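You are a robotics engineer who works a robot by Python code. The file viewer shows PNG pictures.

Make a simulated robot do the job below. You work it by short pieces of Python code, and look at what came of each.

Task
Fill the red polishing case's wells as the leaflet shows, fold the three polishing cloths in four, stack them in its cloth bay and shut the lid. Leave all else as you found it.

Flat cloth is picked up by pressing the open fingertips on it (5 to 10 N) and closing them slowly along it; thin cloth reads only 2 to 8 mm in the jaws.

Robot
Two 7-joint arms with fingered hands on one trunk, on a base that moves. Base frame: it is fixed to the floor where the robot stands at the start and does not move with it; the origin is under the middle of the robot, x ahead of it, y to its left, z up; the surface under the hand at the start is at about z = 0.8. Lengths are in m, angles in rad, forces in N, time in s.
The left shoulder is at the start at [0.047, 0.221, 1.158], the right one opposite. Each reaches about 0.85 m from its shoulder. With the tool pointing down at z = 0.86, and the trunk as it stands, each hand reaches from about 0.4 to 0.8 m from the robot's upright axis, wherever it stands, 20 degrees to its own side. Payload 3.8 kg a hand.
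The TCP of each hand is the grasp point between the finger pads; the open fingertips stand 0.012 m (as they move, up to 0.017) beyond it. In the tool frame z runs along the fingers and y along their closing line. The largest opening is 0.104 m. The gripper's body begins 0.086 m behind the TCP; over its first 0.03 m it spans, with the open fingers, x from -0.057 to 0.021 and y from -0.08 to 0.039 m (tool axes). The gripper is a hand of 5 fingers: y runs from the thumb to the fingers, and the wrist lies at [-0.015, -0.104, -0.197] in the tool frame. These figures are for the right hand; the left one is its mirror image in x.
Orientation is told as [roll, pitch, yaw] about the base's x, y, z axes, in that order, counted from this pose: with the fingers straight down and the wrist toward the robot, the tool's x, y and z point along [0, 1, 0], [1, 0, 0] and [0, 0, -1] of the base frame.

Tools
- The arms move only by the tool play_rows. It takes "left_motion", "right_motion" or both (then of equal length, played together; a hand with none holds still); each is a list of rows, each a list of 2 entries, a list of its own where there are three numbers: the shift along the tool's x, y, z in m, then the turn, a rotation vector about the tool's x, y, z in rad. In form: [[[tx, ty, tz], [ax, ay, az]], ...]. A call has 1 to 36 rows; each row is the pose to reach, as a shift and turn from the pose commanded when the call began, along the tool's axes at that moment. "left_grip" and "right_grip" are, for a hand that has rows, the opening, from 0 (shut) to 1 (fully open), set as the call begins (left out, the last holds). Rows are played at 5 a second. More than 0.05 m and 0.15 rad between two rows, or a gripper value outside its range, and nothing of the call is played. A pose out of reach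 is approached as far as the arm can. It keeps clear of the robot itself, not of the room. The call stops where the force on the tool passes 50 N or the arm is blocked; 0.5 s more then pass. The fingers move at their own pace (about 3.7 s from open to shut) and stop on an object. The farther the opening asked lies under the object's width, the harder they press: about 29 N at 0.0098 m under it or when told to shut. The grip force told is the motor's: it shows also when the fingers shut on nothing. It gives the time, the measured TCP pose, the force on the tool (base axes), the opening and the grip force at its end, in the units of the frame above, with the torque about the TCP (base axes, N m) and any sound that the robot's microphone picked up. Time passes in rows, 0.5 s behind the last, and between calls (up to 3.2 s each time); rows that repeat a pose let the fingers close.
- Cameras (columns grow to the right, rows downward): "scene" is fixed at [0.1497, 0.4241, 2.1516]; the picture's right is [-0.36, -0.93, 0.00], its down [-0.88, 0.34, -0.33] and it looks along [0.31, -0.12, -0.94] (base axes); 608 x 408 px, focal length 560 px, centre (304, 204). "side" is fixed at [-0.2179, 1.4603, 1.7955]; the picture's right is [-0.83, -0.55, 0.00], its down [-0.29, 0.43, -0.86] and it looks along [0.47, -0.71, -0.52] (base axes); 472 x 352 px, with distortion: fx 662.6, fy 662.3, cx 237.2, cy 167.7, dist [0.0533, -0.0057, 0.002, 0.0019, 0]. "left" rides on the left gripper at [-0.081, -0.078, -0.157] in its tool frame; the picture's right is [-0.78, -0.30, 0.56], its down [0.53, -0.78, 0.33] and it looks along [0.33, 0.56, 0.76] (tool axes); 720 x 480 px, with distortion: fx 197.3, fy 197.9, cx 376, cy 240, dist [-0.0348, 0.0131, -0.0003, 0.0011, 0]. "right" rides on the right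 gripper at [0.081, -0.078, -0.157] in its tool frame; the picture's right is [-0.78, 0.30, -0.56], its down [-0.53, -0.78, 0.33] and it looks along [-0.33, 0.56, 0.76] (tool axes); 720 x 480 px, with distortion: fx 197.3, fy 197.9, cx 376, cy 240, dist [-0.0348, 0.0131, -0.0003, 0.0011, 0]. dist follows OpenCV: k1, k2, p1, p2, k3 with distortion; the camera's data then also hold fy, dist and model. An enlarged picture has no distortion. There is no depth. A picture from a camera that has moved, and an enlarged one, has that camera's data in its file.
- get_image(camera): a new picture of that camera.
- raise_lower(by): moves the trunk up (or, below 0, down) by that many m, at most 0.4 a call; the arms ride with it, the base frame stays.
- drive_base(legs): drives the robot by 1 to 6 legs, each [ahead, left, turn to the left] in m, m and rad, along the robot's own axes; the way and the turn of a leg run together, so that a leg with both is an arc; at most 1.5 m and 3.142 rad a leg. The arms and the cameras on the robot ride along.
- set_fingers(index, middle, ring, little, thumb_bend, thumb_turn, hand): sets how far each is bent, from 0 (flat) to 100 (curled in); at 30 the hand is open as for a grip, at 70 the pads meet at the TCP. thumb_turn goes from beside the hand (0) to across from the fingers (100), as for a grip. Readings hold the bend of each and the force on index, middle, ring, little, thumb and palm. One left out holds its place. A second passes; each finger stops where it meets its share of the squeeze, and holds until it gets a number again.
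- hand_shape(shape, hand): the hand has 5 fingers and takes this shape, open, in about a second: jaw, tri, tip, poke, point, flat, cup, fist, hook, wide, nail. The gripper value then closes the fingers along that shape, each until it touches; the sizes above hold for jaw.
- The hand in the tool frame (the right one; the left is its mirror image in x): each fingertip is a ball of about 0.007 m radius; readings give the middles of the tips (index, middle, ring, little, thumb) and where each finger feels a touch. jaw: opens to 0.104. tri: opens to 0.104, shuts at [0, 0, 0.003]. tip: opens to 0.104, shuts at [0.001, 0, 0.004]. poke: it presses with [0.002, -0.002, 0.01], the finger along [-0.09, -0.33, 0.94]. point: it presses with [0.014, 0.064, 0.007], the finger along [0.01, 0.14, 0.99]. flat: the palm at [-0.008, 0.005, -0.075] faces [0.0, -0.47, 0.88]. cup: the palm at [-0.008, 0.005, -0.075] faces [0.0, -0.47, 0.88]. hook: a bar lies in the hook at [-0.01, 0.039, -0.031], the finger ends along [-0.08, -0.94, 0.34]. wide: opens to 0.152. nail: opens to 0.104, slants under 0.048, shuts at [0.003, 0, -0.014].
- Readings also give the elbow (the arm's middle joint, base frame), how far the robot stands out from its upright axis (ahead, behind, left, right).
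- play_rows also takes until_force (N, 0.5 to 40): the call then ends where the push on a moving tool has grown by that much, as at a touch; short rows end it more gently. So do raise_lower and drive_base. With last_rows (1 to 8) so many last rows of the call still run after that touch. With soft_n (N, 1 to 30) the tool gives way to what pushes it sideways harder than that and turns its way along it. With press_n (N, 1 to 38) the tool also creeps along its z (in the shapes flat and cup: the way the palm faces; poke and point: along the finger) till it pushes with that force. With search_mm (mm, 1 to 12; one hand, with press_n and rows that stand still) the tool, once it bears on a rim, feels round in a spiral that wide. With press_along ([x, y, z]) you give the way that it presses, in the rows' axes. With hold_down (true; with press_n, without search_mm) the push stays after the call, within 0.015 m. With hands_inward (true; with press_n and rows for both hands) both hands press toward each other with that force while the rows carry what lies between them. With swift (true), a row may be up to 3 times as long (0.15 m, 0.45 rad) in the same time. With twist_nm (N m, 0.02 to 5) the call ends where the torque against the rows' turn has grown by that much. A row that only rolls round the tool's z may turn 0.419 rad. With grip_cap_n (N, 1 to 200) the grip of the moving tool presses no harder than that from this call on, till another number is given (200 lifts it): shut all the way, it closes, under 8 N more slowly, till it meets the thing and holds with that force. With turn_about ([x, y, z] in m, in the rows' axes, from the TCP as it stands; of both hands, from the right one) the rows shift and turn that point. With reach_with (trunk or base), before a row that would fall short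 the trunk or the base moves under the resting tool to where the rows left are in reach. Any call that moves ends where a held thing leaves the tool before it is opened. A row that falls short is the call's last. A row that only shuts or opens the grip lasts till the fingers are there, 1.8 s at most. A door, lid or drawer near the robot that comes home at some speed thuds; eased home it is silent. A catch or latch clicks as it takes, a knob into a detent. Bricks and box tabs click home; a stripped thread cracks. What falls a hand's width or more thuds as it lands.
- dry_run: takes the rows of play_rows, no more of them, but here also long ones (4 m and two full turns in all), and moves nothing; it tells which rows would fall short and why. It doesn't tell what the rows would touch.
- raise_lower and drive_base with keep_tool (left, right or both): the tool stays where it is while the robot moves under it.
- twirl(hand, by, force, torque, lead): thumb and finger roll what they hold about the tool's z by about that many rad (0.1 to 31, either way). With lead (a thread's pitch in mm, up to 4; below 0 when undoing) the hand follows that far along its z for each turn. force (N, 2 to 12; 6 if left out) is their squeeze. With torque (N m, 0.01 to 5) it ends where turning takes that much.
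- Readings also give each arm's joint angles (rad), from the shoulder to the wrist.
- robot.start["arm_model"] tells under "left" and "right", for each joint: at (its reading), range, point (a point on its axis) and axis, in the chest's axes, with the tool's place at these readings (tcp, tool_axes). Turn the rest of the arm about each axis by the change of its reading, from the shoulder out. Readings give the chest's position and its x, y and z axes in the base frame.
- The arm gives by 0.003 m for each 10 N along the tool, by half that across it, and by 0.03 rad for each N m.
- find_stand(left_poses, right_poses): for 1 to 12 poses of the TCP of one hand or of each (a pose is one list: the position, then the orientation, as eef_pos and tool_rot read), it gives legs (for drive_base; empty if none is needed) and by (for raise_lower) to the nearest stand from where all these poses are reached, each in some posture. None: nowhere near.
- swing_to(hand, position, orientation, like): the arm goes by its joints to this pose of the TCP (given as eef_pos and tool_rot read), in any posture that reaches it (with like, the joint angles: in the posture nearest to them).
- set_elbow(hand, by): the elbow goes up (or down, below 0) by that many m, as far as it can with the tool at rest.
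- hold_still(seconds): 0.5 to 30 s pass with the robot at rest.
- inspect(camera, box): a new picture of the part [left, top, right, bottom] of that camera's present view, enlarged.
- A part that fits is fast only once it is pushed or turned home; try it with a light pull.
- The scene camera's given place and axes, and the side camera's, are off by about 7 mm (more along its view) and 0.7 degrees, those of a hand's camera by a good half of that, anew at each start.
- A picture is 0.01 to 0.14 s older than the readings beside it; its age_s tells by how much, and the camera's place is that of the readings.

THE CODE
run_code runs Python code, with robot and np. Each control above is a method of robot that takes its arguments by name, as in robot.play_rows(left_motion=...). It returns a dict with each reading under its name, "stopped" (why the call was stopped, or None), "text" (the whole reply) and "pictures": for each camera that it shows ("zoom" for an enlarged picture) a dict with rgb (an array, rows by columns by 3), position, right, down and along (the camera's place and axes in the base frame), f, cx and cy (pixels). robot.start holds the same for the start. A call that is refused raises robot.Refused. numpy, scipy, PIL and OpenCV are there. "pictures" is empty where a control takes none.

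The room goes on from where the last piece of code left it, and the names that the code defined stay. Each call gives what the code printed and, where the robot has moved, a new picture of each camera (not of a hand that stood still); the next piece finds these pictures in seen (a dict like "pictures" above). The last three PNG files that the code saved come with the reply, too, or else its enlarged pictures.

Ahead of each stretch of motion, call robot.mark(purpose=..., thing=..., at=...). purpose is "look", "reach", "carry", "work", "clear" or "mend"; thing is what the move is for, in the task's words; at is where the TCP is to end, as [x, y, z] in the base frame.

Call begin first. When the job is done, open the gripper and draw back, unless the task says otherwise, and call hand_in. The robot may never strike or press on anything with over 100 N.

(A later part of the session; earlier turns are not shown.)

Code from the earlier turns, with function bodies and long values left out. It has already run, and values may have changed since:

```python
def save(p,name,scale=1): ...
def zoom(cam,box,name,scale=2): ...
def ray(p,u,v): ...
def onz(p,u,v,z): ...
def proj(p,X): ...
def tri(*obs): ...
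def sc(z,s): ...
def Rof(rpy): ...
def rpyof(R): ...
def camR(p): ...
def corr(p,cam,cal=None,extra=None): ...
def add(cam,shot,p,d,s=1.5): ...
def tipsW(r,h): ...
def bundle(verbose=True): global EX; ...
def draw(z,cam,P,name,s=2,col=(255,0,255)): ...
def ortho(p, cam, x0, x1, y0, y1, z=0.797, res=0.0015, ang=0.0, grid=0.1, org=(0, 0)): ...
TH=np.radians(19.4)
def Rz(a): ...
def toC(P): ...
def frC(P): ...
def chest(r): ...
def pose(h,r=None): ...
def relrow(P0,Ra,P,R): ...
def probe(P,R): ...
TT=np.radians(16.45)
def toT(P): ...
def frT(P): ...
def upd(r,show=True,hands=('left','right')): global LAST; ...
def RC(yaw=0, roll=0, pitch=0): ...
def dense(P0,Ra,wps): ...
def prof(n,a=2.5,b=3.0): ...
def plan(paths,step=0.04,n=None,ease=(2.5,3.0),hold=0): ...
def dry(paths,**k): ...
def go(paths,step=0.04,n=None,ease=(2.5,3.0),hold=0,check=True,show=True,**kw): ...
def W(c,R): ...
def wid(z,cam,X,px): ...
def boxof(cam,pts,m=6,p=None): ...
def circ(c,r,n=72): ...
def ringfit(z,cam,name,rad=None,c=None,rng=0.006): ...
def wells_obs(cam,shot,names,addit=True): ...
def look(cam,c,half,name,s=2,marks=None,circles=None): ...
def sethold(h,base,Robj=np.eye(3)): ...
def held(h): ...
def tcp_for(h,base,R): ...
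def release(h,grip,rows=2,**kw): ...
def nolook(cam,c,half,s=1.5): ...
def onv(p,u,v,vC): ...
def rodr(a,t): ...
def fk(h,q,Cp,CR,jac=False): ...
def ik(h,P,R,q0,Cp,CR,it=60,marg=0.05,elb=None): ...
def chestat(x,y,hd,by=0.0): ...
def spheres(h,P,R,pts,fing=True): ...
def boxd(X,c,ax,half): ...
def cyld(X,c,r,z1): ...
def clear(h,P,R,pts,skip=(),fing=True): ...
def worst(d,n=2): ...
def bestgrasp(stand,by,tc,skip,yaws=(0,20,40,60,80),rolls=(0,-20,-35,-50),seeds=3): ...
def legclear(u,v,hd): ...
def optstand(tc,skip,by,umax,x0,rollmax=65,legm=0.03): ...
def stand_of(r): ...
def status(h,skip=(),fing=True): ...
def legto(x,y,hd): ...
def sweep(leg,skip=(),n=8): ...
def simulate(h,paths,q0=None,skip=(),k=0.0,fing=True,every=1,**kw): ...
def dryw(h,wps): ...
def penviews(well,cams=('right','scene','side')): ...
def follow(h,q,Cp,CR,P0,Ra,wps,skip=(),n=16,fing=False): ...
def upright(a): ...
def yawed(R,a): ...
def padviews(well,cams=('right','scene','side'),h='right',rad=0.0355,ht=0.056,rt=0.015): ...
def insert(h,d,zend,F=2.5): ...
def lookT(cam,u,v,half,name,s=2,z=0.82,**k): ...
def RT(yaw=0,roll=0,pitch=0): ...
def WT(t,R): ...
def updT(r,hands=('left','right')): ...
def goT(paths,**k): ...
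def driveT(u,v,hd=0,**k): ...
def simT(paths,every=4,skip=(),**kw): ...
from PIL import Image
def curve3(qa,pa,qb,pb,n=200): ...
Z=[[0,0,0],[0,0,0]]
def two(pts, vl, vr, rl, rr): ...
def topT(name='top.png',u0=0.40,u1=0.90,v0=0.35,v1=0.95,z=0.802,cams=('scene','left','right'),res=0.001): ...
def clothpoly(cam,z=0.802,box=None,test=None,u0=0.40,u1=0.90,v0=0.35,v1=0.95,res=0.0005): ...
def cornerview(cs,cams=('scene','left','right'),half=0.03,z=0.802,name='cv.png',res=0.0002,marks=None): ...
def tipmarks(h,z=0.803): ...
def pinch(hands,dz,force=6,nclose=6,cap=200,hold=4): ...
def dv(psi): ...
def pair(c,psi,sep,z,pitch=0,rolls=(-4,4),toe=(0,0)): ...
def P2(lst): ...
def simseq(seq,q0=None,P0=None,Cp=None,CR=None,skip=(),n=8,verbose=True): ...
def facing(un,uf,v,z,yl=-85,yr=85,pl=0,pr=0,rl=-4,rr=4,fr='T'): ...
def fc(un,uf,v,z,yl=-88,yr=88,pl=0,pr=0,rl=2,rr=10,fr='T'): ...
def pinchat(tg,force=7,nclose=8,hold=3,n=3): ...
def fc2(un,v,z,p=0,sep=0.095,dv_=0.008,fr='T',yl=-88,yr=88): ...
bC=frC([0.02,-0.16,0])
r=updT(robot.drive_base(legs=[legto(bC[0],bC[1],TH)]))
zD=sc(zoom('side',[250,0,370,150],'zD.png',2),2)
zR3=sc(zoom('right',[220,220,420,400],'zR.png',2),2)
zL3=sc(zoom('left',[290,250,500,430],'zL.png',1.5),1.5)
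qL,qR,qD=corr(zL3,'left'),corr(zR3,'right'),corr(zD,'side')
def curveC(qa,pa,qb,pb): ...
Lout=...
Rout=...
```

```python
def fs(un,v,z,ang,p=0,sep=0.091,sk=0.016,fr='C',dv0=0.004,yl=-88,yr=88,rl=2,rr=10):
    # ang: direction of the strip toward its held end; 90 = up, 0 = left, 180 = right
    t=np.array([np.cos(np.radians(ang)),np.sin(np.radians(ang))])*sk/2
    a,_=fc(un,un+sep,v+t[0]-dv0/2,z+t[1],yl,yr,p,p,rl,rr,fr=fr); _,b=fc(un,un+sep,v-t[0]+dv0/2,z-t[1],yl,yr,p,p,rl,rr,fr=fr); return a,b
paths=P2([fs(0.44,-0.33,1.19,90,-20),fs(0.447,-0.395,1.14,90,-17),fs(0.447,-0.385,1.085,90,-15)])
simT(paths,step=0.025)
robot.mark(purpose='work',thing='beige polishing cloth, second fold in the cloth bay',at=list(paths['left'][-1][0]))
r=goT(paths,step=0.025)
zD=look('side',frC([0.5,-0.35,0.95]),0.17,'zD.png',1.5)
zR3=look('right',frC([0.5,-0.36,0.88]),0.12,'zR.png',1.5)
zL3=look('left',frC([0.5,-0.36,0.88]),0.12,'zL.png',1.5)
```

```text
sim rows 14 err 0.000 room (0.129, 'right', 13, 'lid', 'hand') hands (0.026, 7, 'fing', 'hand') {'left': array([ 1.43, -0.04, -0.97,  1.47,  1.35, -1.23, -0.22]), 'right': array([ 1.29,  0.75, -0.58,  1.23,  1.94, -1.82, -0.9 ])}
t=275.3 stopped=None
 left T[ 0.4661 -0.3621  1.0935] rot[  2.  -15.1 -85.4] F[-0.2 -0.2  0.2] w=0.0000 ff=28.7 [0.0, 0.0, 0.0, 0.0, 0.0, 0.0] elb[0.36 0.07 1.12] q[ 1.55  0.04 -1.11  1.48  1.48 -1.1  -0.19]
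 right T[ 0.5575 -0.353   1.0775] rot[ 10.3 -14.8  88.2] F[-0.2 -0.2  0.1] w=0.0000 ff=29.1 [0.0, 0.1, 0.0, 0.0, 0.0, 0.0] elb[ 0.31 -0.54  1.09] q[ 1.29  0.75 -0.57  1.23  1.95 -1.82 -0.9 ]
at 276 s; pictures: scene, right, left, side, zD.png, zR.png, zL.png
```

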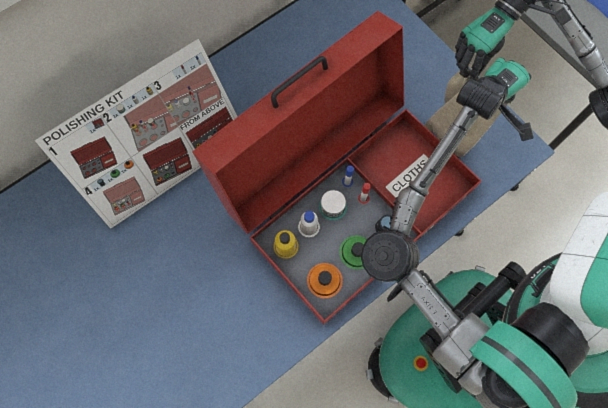

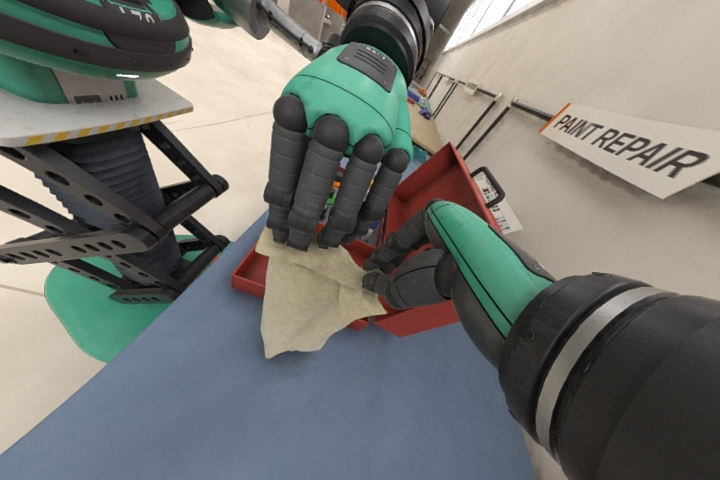

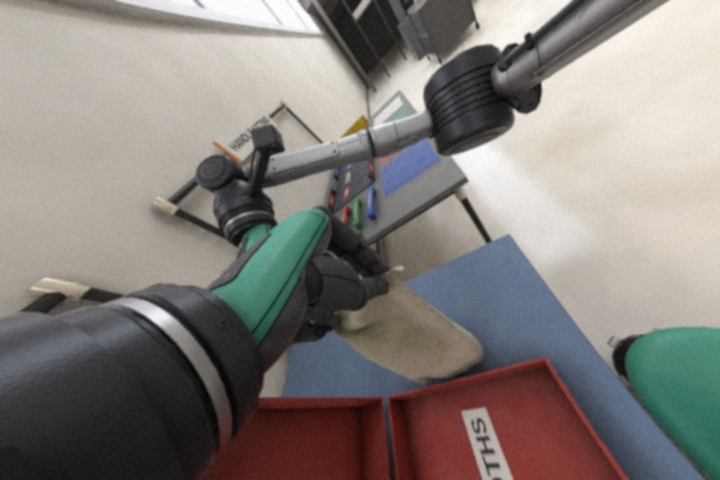

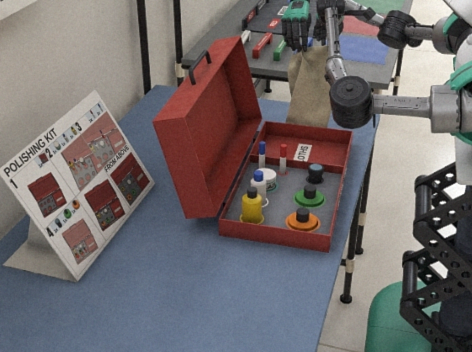

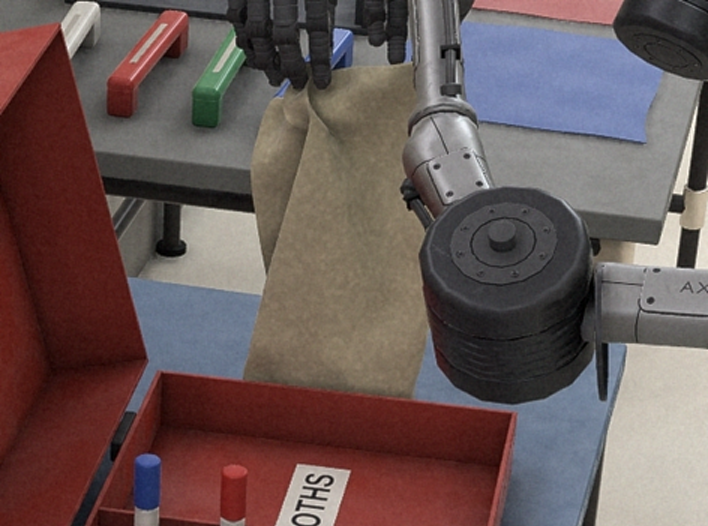

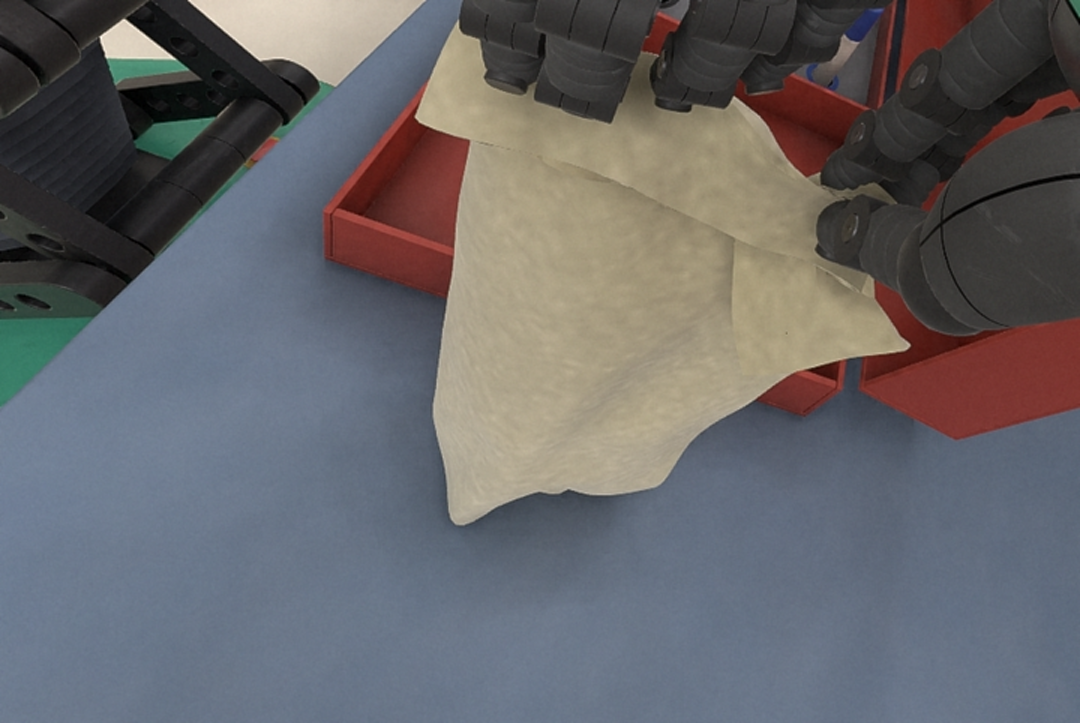

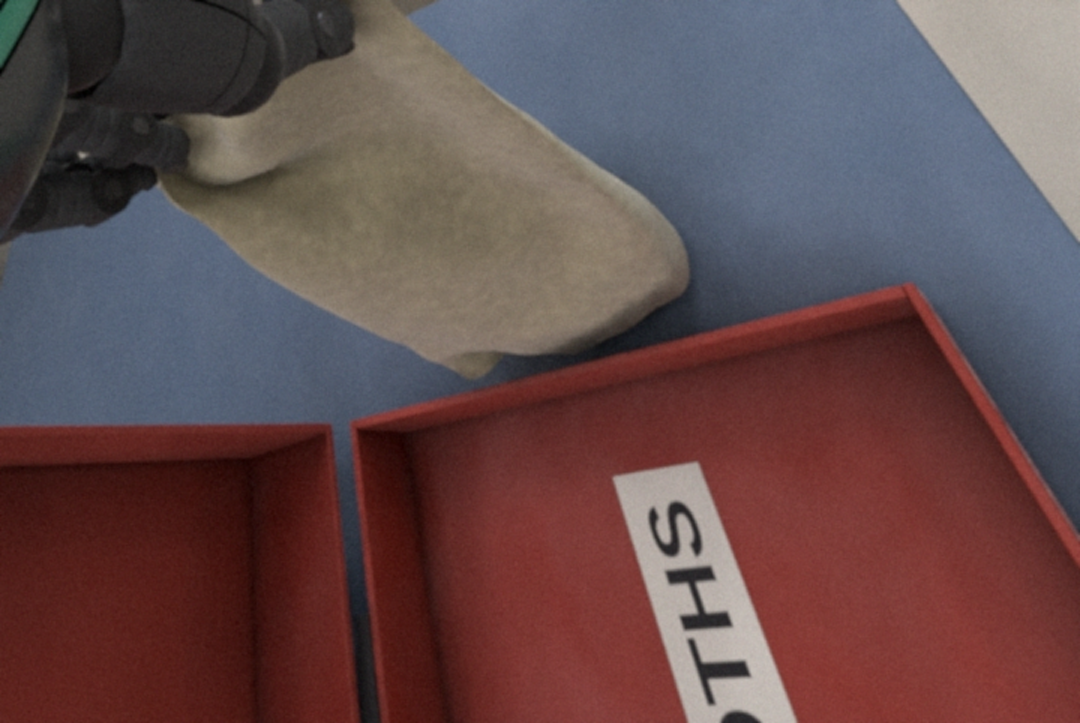

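```python
paths=P2([fs(0.447,-0.30,1.07,80,-14),fs(0.447,-0.22,1.02,65,-10),fs(0.447,-0.15,0.965,55,-6)])
simT(paths,step=0.02)
r=goT(paths,step=0.02)
def topC(name='top.png',u0=0.35,u1=0.66,v0=-0.38,v1=-0.08,z=0.806,cams=('scene','left','right'),res=0.0006):
    out=[]
    for c in cams:
        pts=np.array([frC([u,v,z]) for u in np.linspace(u0,u1,5) for v in np.linspace(v0,v1,5)])
        try: p=robot.inspect(camera=c,box=boxof(c,pts,0))['pictures']['zoom']
        except Exception as e: p=robot.get_image(camera=c)['pictures'][c]
        out.append(ortho(p,c,u0,u1,v0,v1,z,res,ang=TH,grid=0.05))
    Image.fromarray(np.concatenate(out,1)).save(name)
topC()
zD=look('side',frC([0.5,-0.23,0.88]),0.15,'zD.png',1.5)
zR3=look('right',frC([0.5,-0.25,0.84]),0.12,'zR.png',1.5)
```

```text
sim rows 17 err 0.000 room (0.081, 'right', 16, 'lid', 'wrist') hands (0.027, 0, 'fing', 'hand') {'left': array([ 1.24,  0.73, -1.04,  1.96,  1.6 , -1.18, -0.45]), 'right': array([ 1.22,  0.39, -0.87,  1.34,  1.63, -1.47, -0.69])}
t=280.2 stopped=None
 left T[ 0.455  -0.1237  0.9724] rot[  1.9  -5.9 -85.5] F[ 0.1 -0.6  0.1] w=0.0000 ff=28.6 [0.0, 0.1, 0.1, 0.0, 0.0, 0.0] elb[0.27 0.26 1.06] q[ 1.23  0.72 -1.03  1.96  1.61 -1.19 -0.46]
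 right T[ 0.5443 -0.1246  0.9578] rot[10.1 -6.  89.9] F[-0.3 -0.   0.1] w=0.0000 ff=28.8 [0.0, 0.0, 0.1, 0.0, 0.1, 0.0] elb[ 0.34 -0.44  1.04] q[ 1.21  0.38 -0.86  1.35  1.62 -1.48 -0.69]
at 280 s; pictures: scene, right, left, side, top.png, zD.png, zR.png
```

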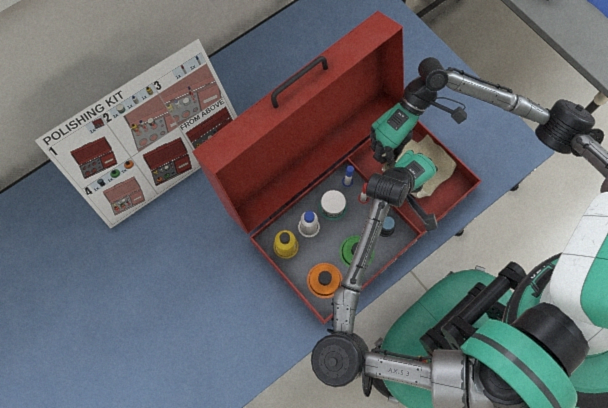

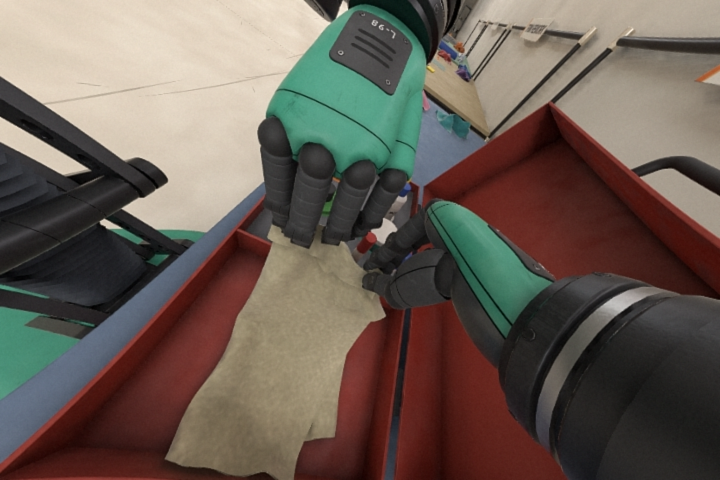

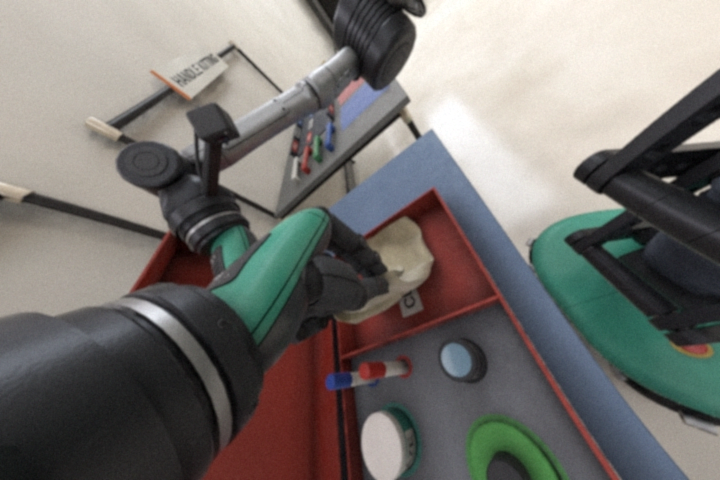

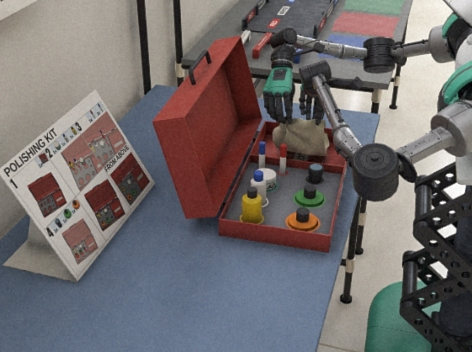

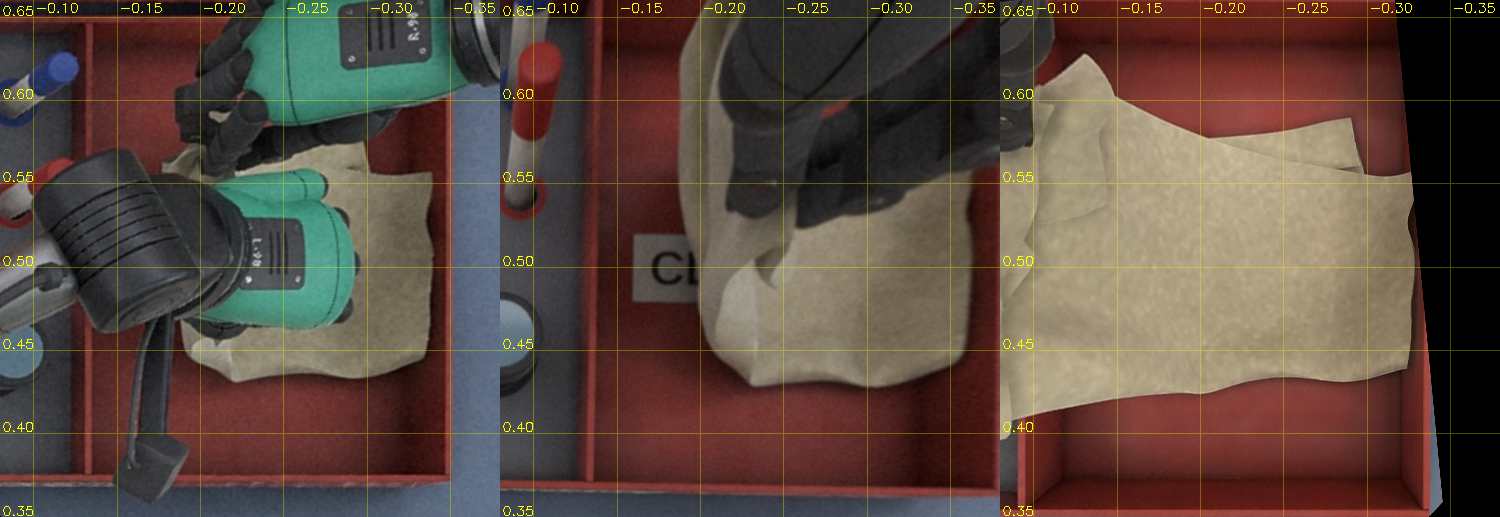

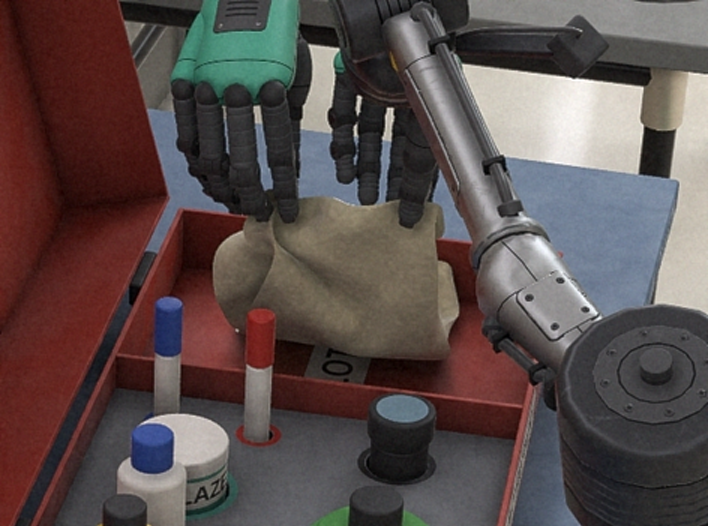

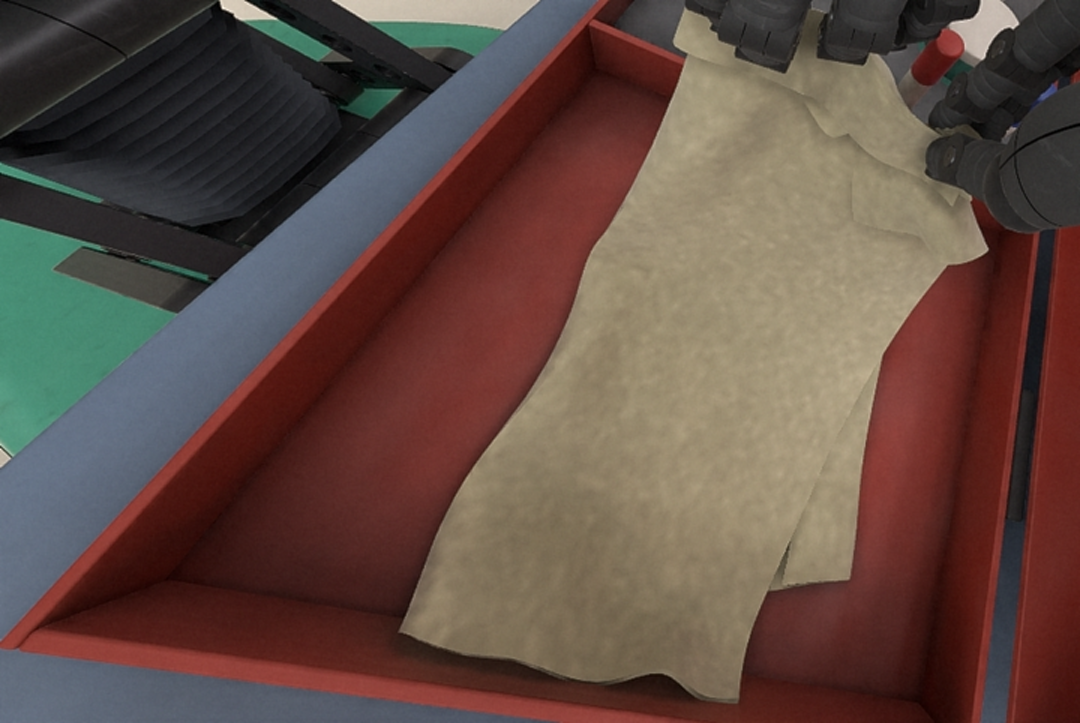

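```python
zR3=look('right',frC([0.535,-0.15,0.94]),0.045,'zR.png',2)
zR4=look('right',frC([0.56,-0.28,0.81]),0.05,'zR4.png',1.5)
```

```text
at 280 s; pictures: zR.png, zR4.png
```

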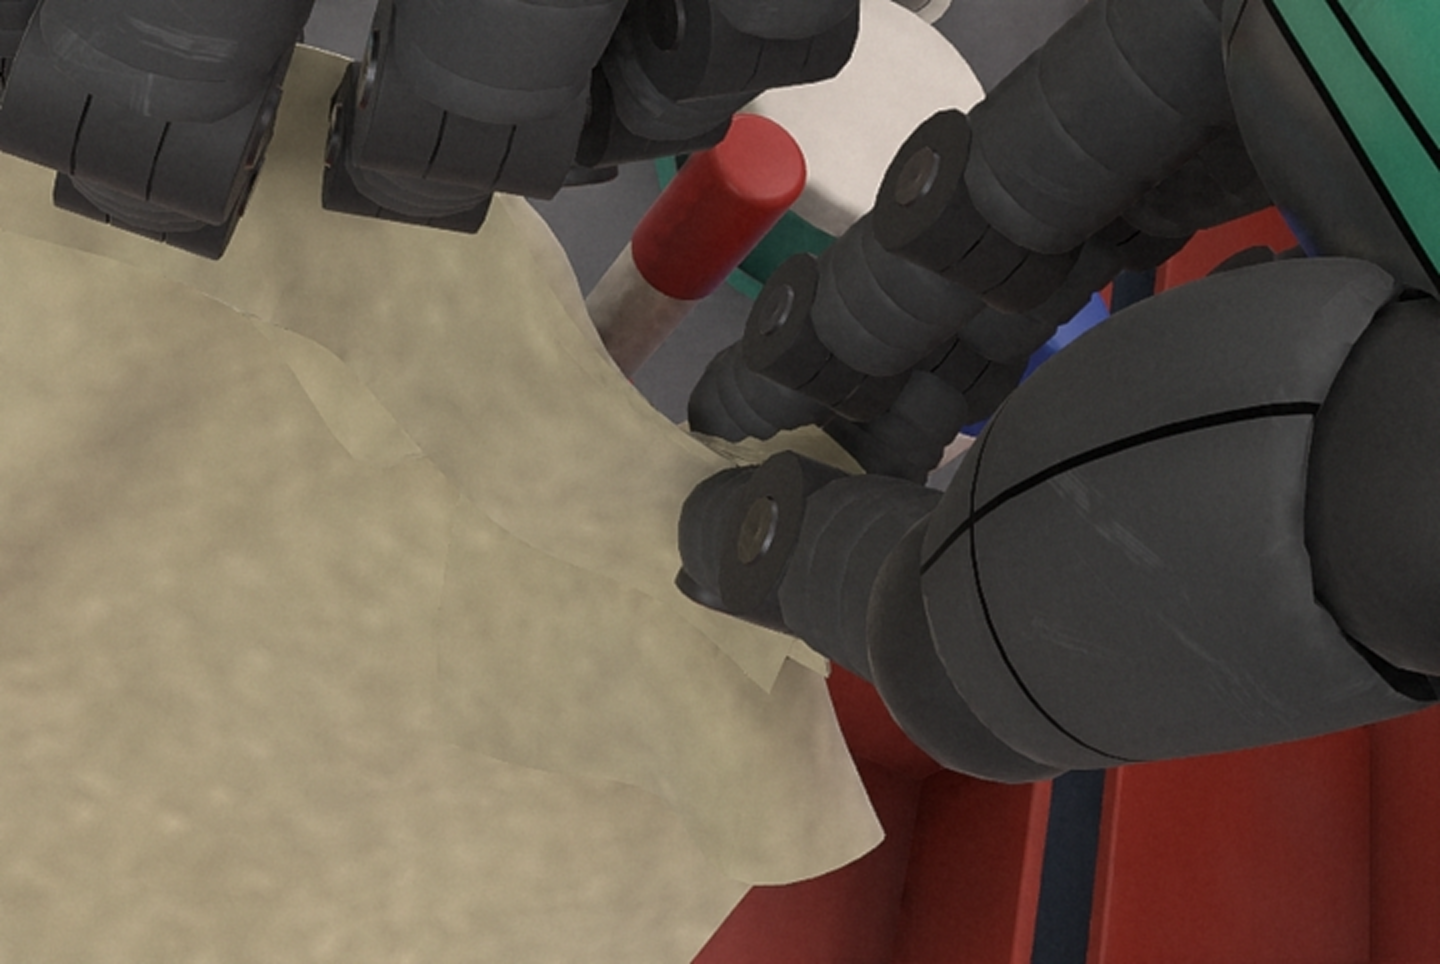

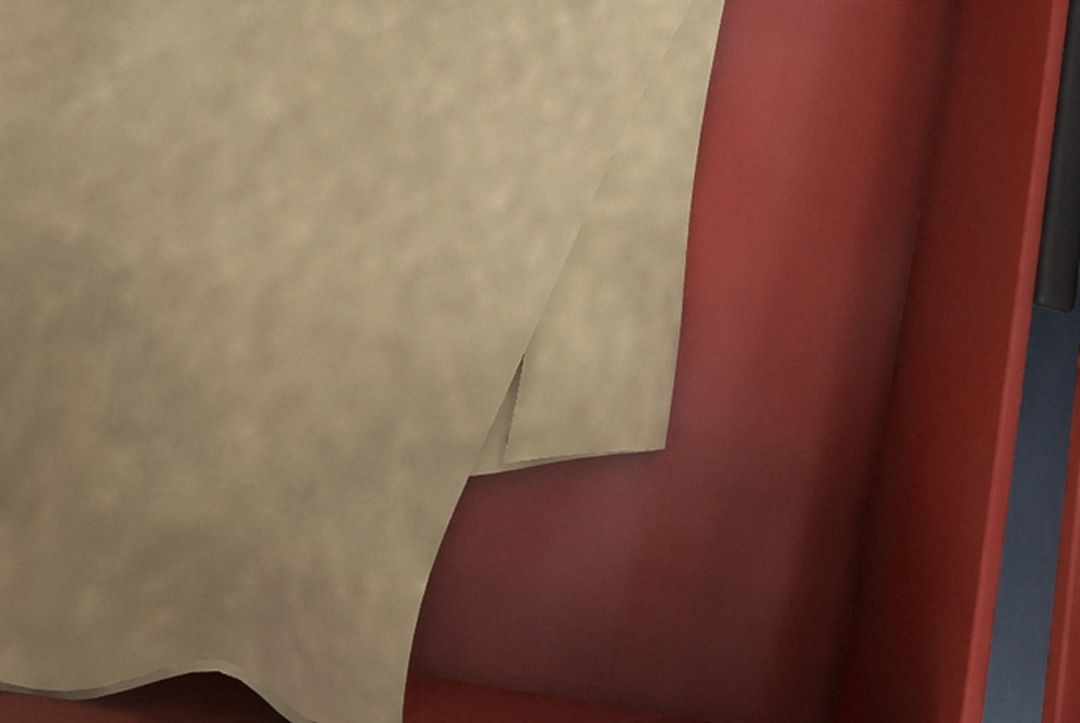

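```python
robot.mark(purpose='mend',thing='beige polishing cloth, back to the bench to refold',at=list(frC([0.425,-0.20,1.225])))
paths=P2([fs(0.445,-0.19,1.06,85,-12),fs(0.425,-0.205,1.225,90,-22)])
r=goT(paths,step=0.03)
bT=frT([0.12,0.63,0]); sweep(legto(bT[0],bT[1],TT))
```

```text
t=283.3 stopped=None
 left T[ 0.4344 -0.1856  1.2327] rot[  2.3 -21.8 -85.7] F[ 0.6 -0.2 -0.3] w=0.0000 ff=28.8 [0.1, 0.1, 0.0, 0.0, 0.0, 0.0] elb[0.33 0.2  1.15] q[ 1.61  0.48 -0.78  1.79  1.83 -1.3  -0.19]
 right T[ 0.5255 -0.1756  1.217 ] rot[ 10.7 -21.2  87. ] F[-1.1 -0.3  0.3] w=0.0000 ff=28.8 [0.0, 0.0, 0.0, 0.0, 0.1, 0.0] elb[ 0.36 -0.46  1.13] q[ 1.51  0.44 -0.57  1.34  1.9  -1.65 -0.45]
0.12 [ 0.035 -0.048] leg 0.228 [('left', array([ 0.44, -0.11,  1.23]), [('case', 0.255, 'elbow'), ('lid', 0.268, 'fing')]), ('right', array([ 0.53, -0.11,  1.22]), [('lid', 0.176, 'fing'), ('case', 0.228, 'elbow')])]
0.25 [0.045 0.049] leg 0.309 [('left', array([ 0.45, -0.02,  1.23]), [('lid', 0.256, 'fing'), ('case', 0.29, 'elbow')]), ('right', array([ 0.54, -0.02,  1.22]), [('lid', 0.166, 'fing'), ('case', 0.221, 'elbow')])]
0.38 [0.056 0.146] leg 0.395 [('left', array([0.47, 0.07, 1.23]), [('lid', 0.244, 'fing'), ('table', 0.292, 'elbow')]), ('right', array([0.56, 0.08, 1.22]), [('lid', 0.156, 'fing'), ('case', 0.221, 'elbow')])]
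0.50 [0.068 0.243] leg 0.484 [('left', array([0.49, 0.17, 1.23]), [('lid', 0.231, 'fing'), ('table', 0.292, 'elbow')]), ('right', array([0.58, 0.17, 1.22]), [('lid', 0.146, 'fing'), ('penR', 0.196, 'elbow')])]
0.62 [0.08 0.34] leg 0.575 [('left', array([0.5 , 0.26, 1.23]), [('lid', 0.226, 'fing'), ('table', 0.292, 'elbow')]), ('right', array([0.59, 0.26, 1.22]), [('lid', 0.15, 'fing'), ('penR', 0.196, 'elbow')])]
0.75 [0.093 0.437] leg 0.667 [('left', array([0.52, 0.36, 1.23]), [('lid', 0.252, 'fing'), ('table', 0.292, 'elbow')]), ('right', array([0.61, 0.36, 1.22]), [('lid', 0.171, 'thumb'), ('bw', 0.191, 'elbow')])]
0.88 [0.106 0.533] leg 0.759 [('left', array([0.54, 0.45, 1.23]), [('table', 0.292, 'elbow'), ('lid', 0.304, 'fing')]), ('right', array([0.63, 0.45, 1.22]), [('lid', 0.18, 'fore'), ('by', 0.183, 'elbow')])]
1.00 [0.12 0.63] leg 0.853 [('left', array([0.56, 0.54, 1.23]), [('table', 0.292, 'elbow'), ('lid', 0.37, 'fing')]), ('right', array([0.65, 0.54, 1.22]), [('lid', 0.198, 'fore'), ('by', 0.2, 'elbow')])]
at 283 s; pictures: scene, right, left, side
```

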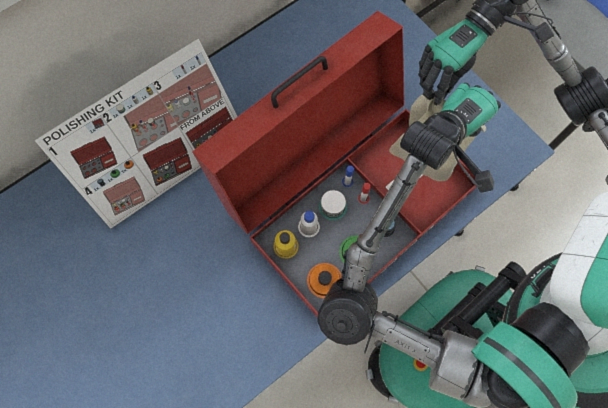

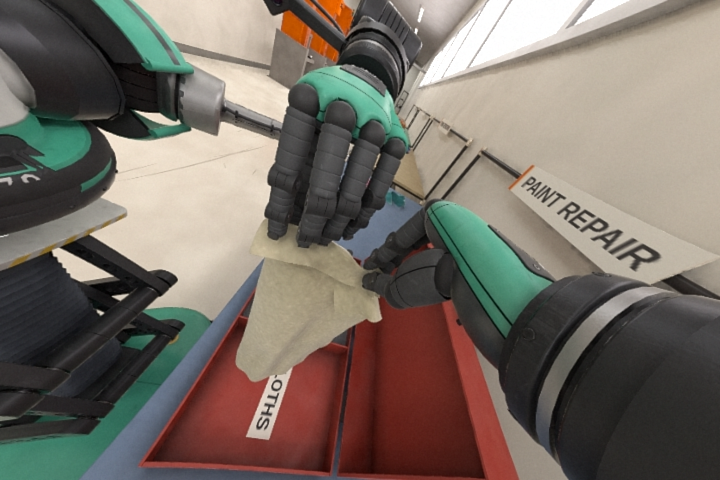

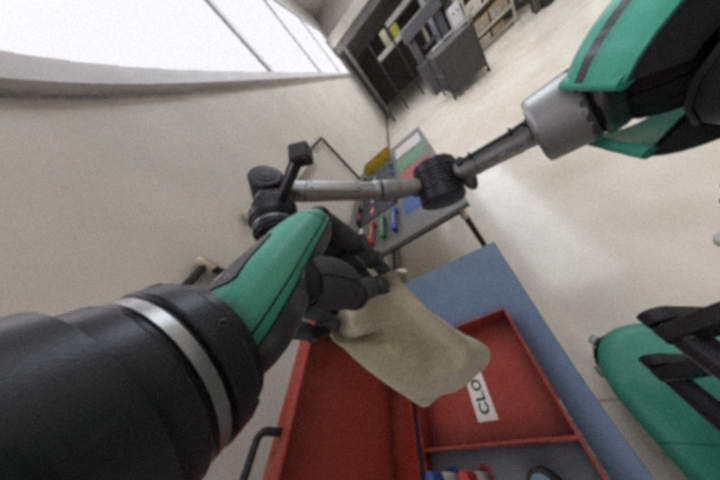

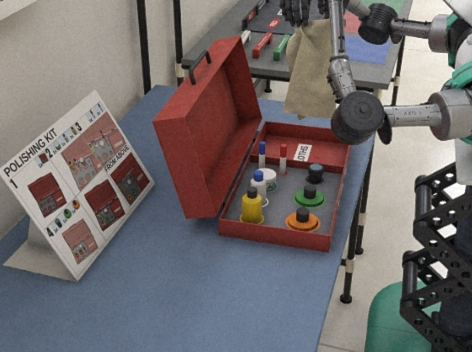

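```python
robot.mark(purpose='mend',thing='beige polishing cloth, back to the bench to refold',at=list(frT([0.58,0.79,0.85])))
r=driveT(0.12,0.64)
F=dict(fr='T')
paths=P2([fs(0.565,0.50,1.16,90,-18,**F),fs(0.58,0.50,1.075,88,-14,**F),fs(0.585,0.58,1.035,70,-12,**F),fs(0.585,0.69,0.94,45,-6,**F),fs(0.585,0.785,0.845,15,0,**F)])
simT(paths,step=0.026); print(dry(paths,step=0.026))
```

```text
t=288.0 stopped=None
 left T[0.5225 0.5996 1.2325] rot[  2.4 -21.9 -87.7] F[ 2.7  0.  -0.8] w=0.0000 ff=29.0 [0.0, 0.0, 0.0, 0.0, 0.1, 0.0] elb[0.43 0.99 1.15] q[ 1.61  0.48 -0.78  1.79  1.83 -1.3  -0.19]
 right T[0.6131 0.606  1.2171] rot[ 10.8 -21.3  85.1] F[-3.  -0.4  0.8] w=0.0000 ff=28.7 [0.1, 0.0, 0.0, 0.0, 0.0, 0.0] elb[0.44 0.32 1.13] q[ 1.51  0.44 -0.57  1.34  1.91 -1.65 -0.45]
base [0.115  0.6505] 0.5668465153854482
sim rows 26 err 0.000 room (0.089, 'right', 25, 'table', 'hand') hands (0.026, 4, 'fing', 'hand') {'left': array([ 1.06,  0.92, -1.09,  1.75,  1.68, -1.14, -0.93]), 'right': array([ 1.34, -0.19, -0.98,  0.45,  1.48, -1.29, -1.01])}
every row is in reach (26 rows)
at 288 s; pictures: scene, right, left, side
```

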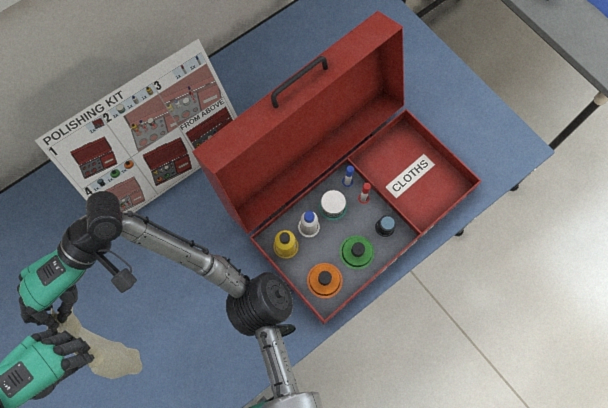

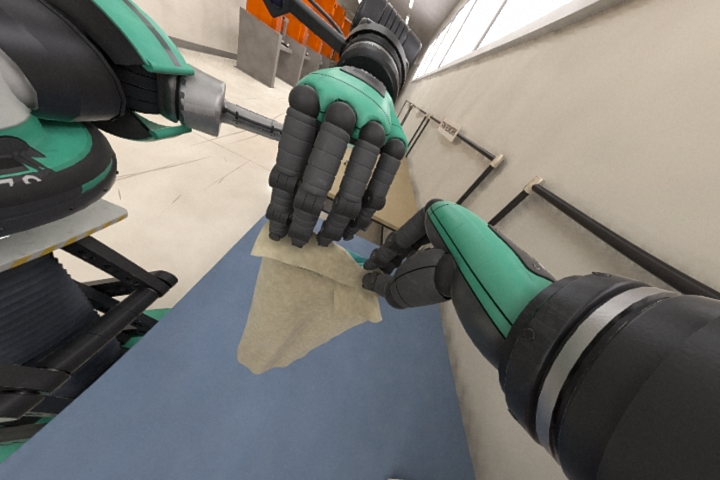

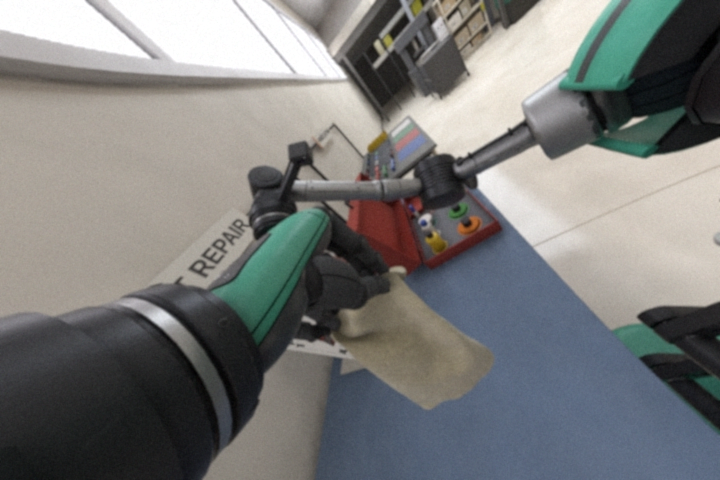

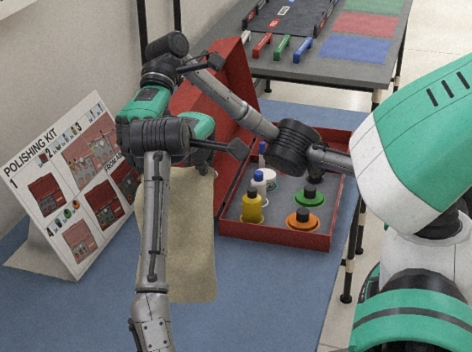

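```python
paths=P2([fs(0.565,0.485,1.16,90,-18,sep=0.089,**F),fs(0.58,0.475,1.075,88,-14,**F),fs(0.585,0.555,1.035,70,-12,**F),fs(0.585,0.665,0.94,45,-6,**F),fs(0.585,0.76,0.845,15,0,**F)])
r=goT(paths,step=0.026)
r=updT(robot.play_rows(left_motion=[Z]*3,right_motion=[Z]*3,left_grip=0.30,right_grip=0.30))
topT(u0=0.50,u1=0.80,v0=0.40,v1=0.86,res=0.0007)
zR3=lookT('right',0.67,0.74,0.07,'zR.png',2,z=0.82)
```

```text
t=295.5 stopped=None
 left T[0.5842 0.764  0.8473] rot[  2.1  -0.1 -88.2] F[ 3.9 -2.5  0.6] w=0.0000 ff=29.3 [0.0, 0.0, 0.0, 0.0, 0.0, 0.0] elb[0.34 1.08 1.05] q[ 1.08  0.87 -1.12  1.76  1.64 -1.13 -0.87]
 right T[0.6737 0.7552 0.8428] rot[10.  -0.1 87.9] F[-4.1  1.7  0. ] w=0.0000 ff=29.8 [0.0, 0.0, 0.0, 0.0, 0.1, 0.1] elb[0.44 0.48 1.06] q[ 1.3  -0.07 -1.04  0.64  1.52 -1.3  -0.95]
t=297.8 stopped=None
 left T[0.585  0.7641 0.8469] rot[  2.    0.  -88.2] F[-0.3 -0.1  0.3] w=0.0331 ff=0.0 [0.0, 0.0, 0.0, 0.0, 0.0, 0.0] elb[0.34 1.08 1.05] q[ 1.08  0.87 -1.12  1.75  1.64 -1.13 -0.87]
 right T[0.6738 0.7566 0.8416] rot[ 9.8 -0.1 87.8] F[-0.1 -0.2  0.1] w=0.0327 ff=0.1 [0.1, 0.0, 0.0, 0.0, 0.1, 0.1] elb[0.44 0.48 1.06] q[ 1.3  -0.07 -1.04  0.65  1.52 -1.29 -0.95]
  * left_mean force: [0.3, -0.28, 0.36]
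  * right_mean force: [-0.48, -0.14, 0.06]
at 298 s; pictures: scene, right, left, side, top.png, zR.png
```

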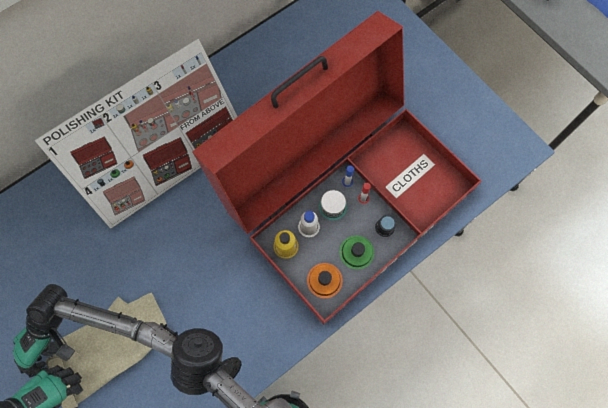

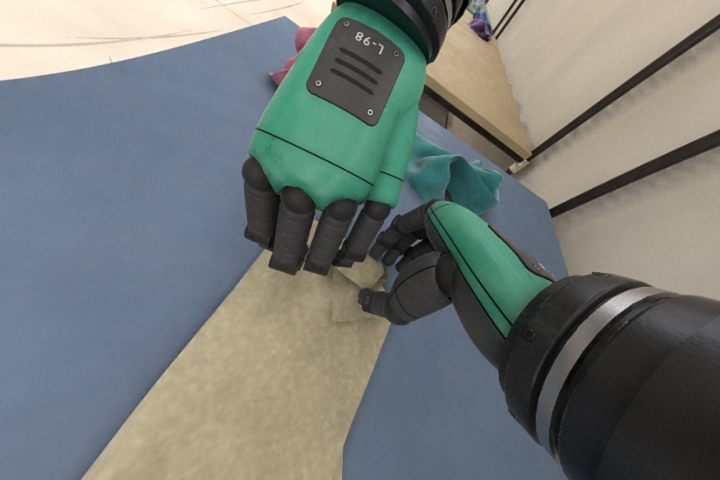

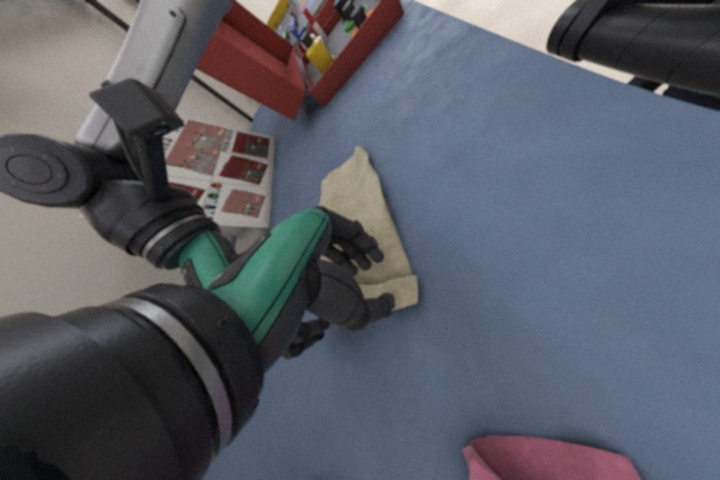

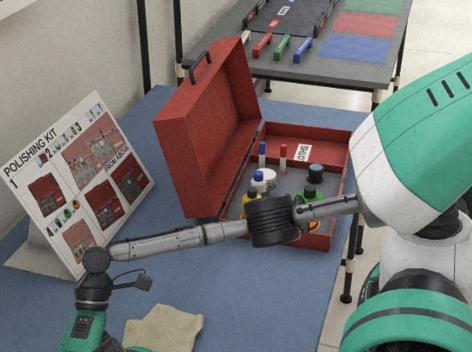

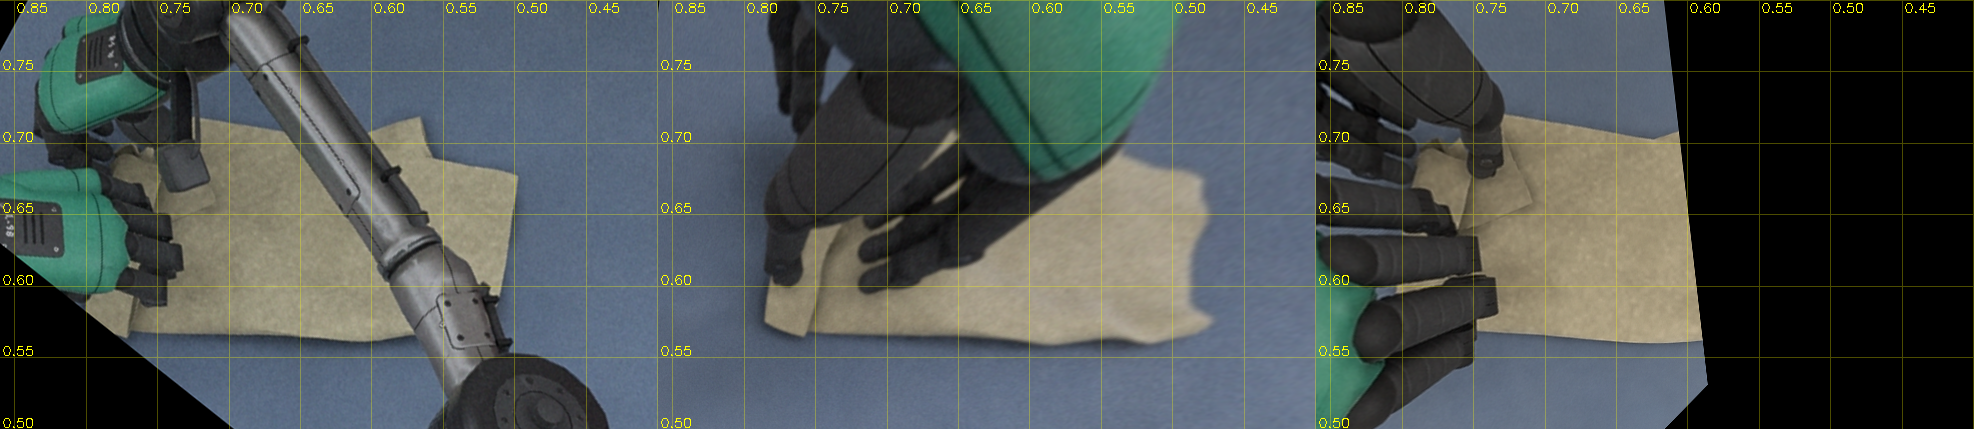

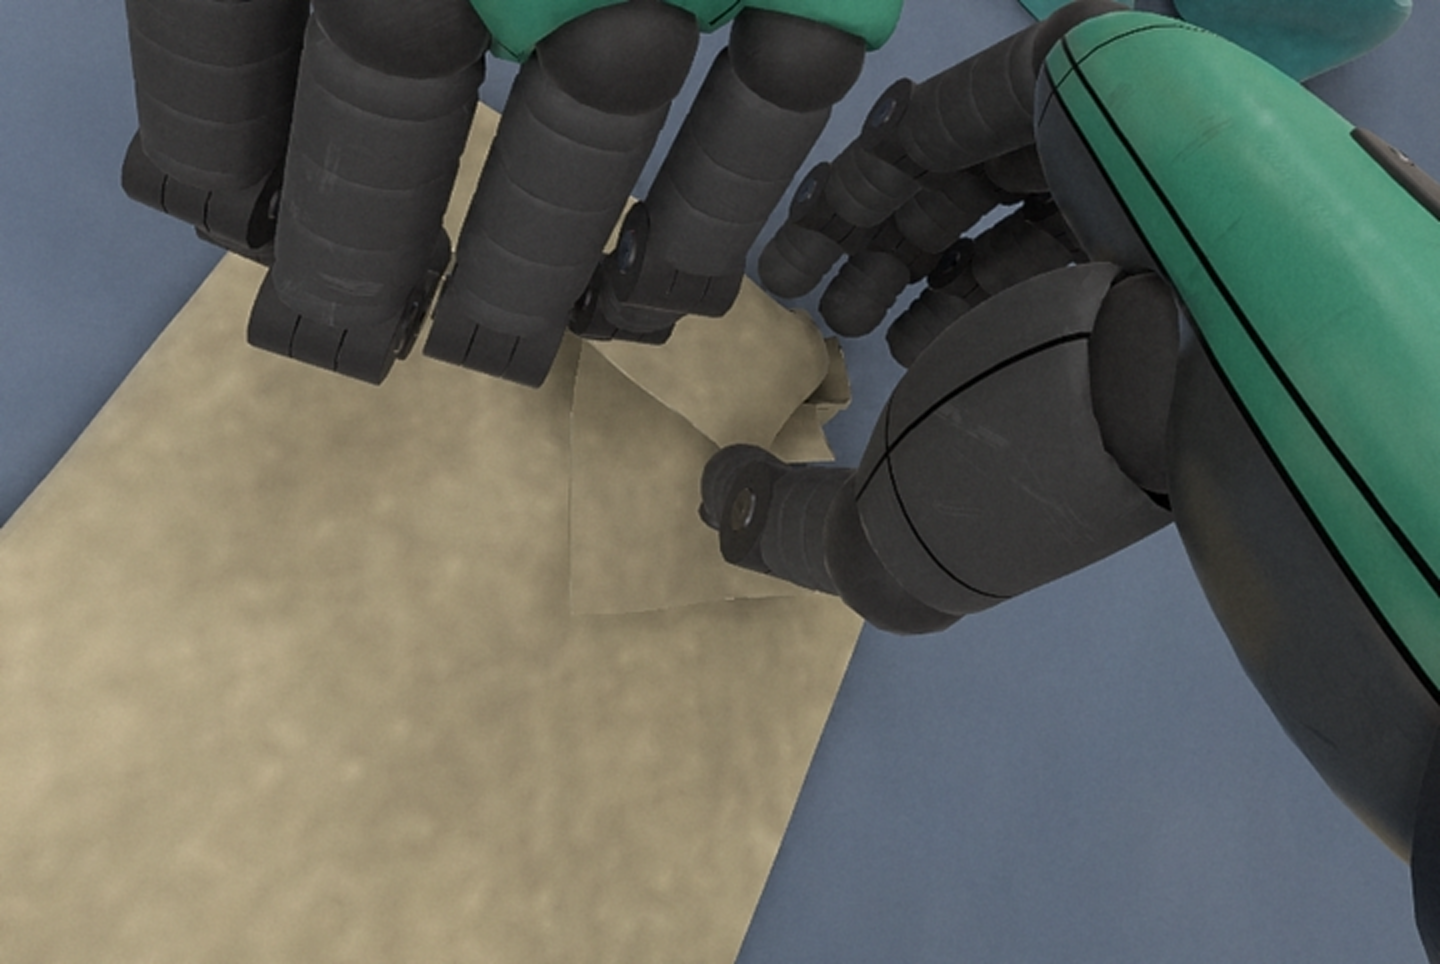

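```python
print([np.round(toT(onz(corr(zR3,'right'),*p,0.811)),4) for p in [(570,614),(800,597),(578,350),(718,445),(770,445)]])
RL=RT(28,-20,-3); RR=RT(-12,4,0)
pL=np.array([0.675,0.730]); pR=np.array([0.651,0.527])
paths={'left':[WT([0.583,0.77,0.868],RT(-85,2,0)),WT([0.60,0.775,0.885],RT(-40,-8,0)),WT([0.665,0.74,0.865],RT(22,-19,-3)),WT([*pL,0.836],RL)],
       'right':[WT([0.675,0.75,0.865],RT(86,10,0)),WT([0.67,0.60,0.885],RT(50,10,0)),WT([0.652,0.53,0.86],RT(-8,5,0)),WT([*pR,0.83],RR)]}
simT(paths,step=0.04); print(dry(paths,step=0.04))
```

```text
[array([0.6569, 0.7069, 0.811 ]), array([0.7008, 0.7254, 0.811 ]), array([0.6386, 0.7546, 0.811 ]), array([0.6739, 0.748 , 0.811 ]), array([0.6851, 0.7527, 0.811 ])]
sim rows 21 err 0.000 room (0.075, 'left', 20, 'table', 'hand') hands (0.002, 20, 'cam', 'cam') {'left': array([ 0.94,  0.61, -1.13,  1.85,  0.27, -1.37,  1.7 ]), 'right': array([ 0.92,  0.73, -1.05,  1.9 ,  0.44, -1.41,  1.25])}
every row is in reach (21 rows)
at 298 s; pictures: scene, side
```

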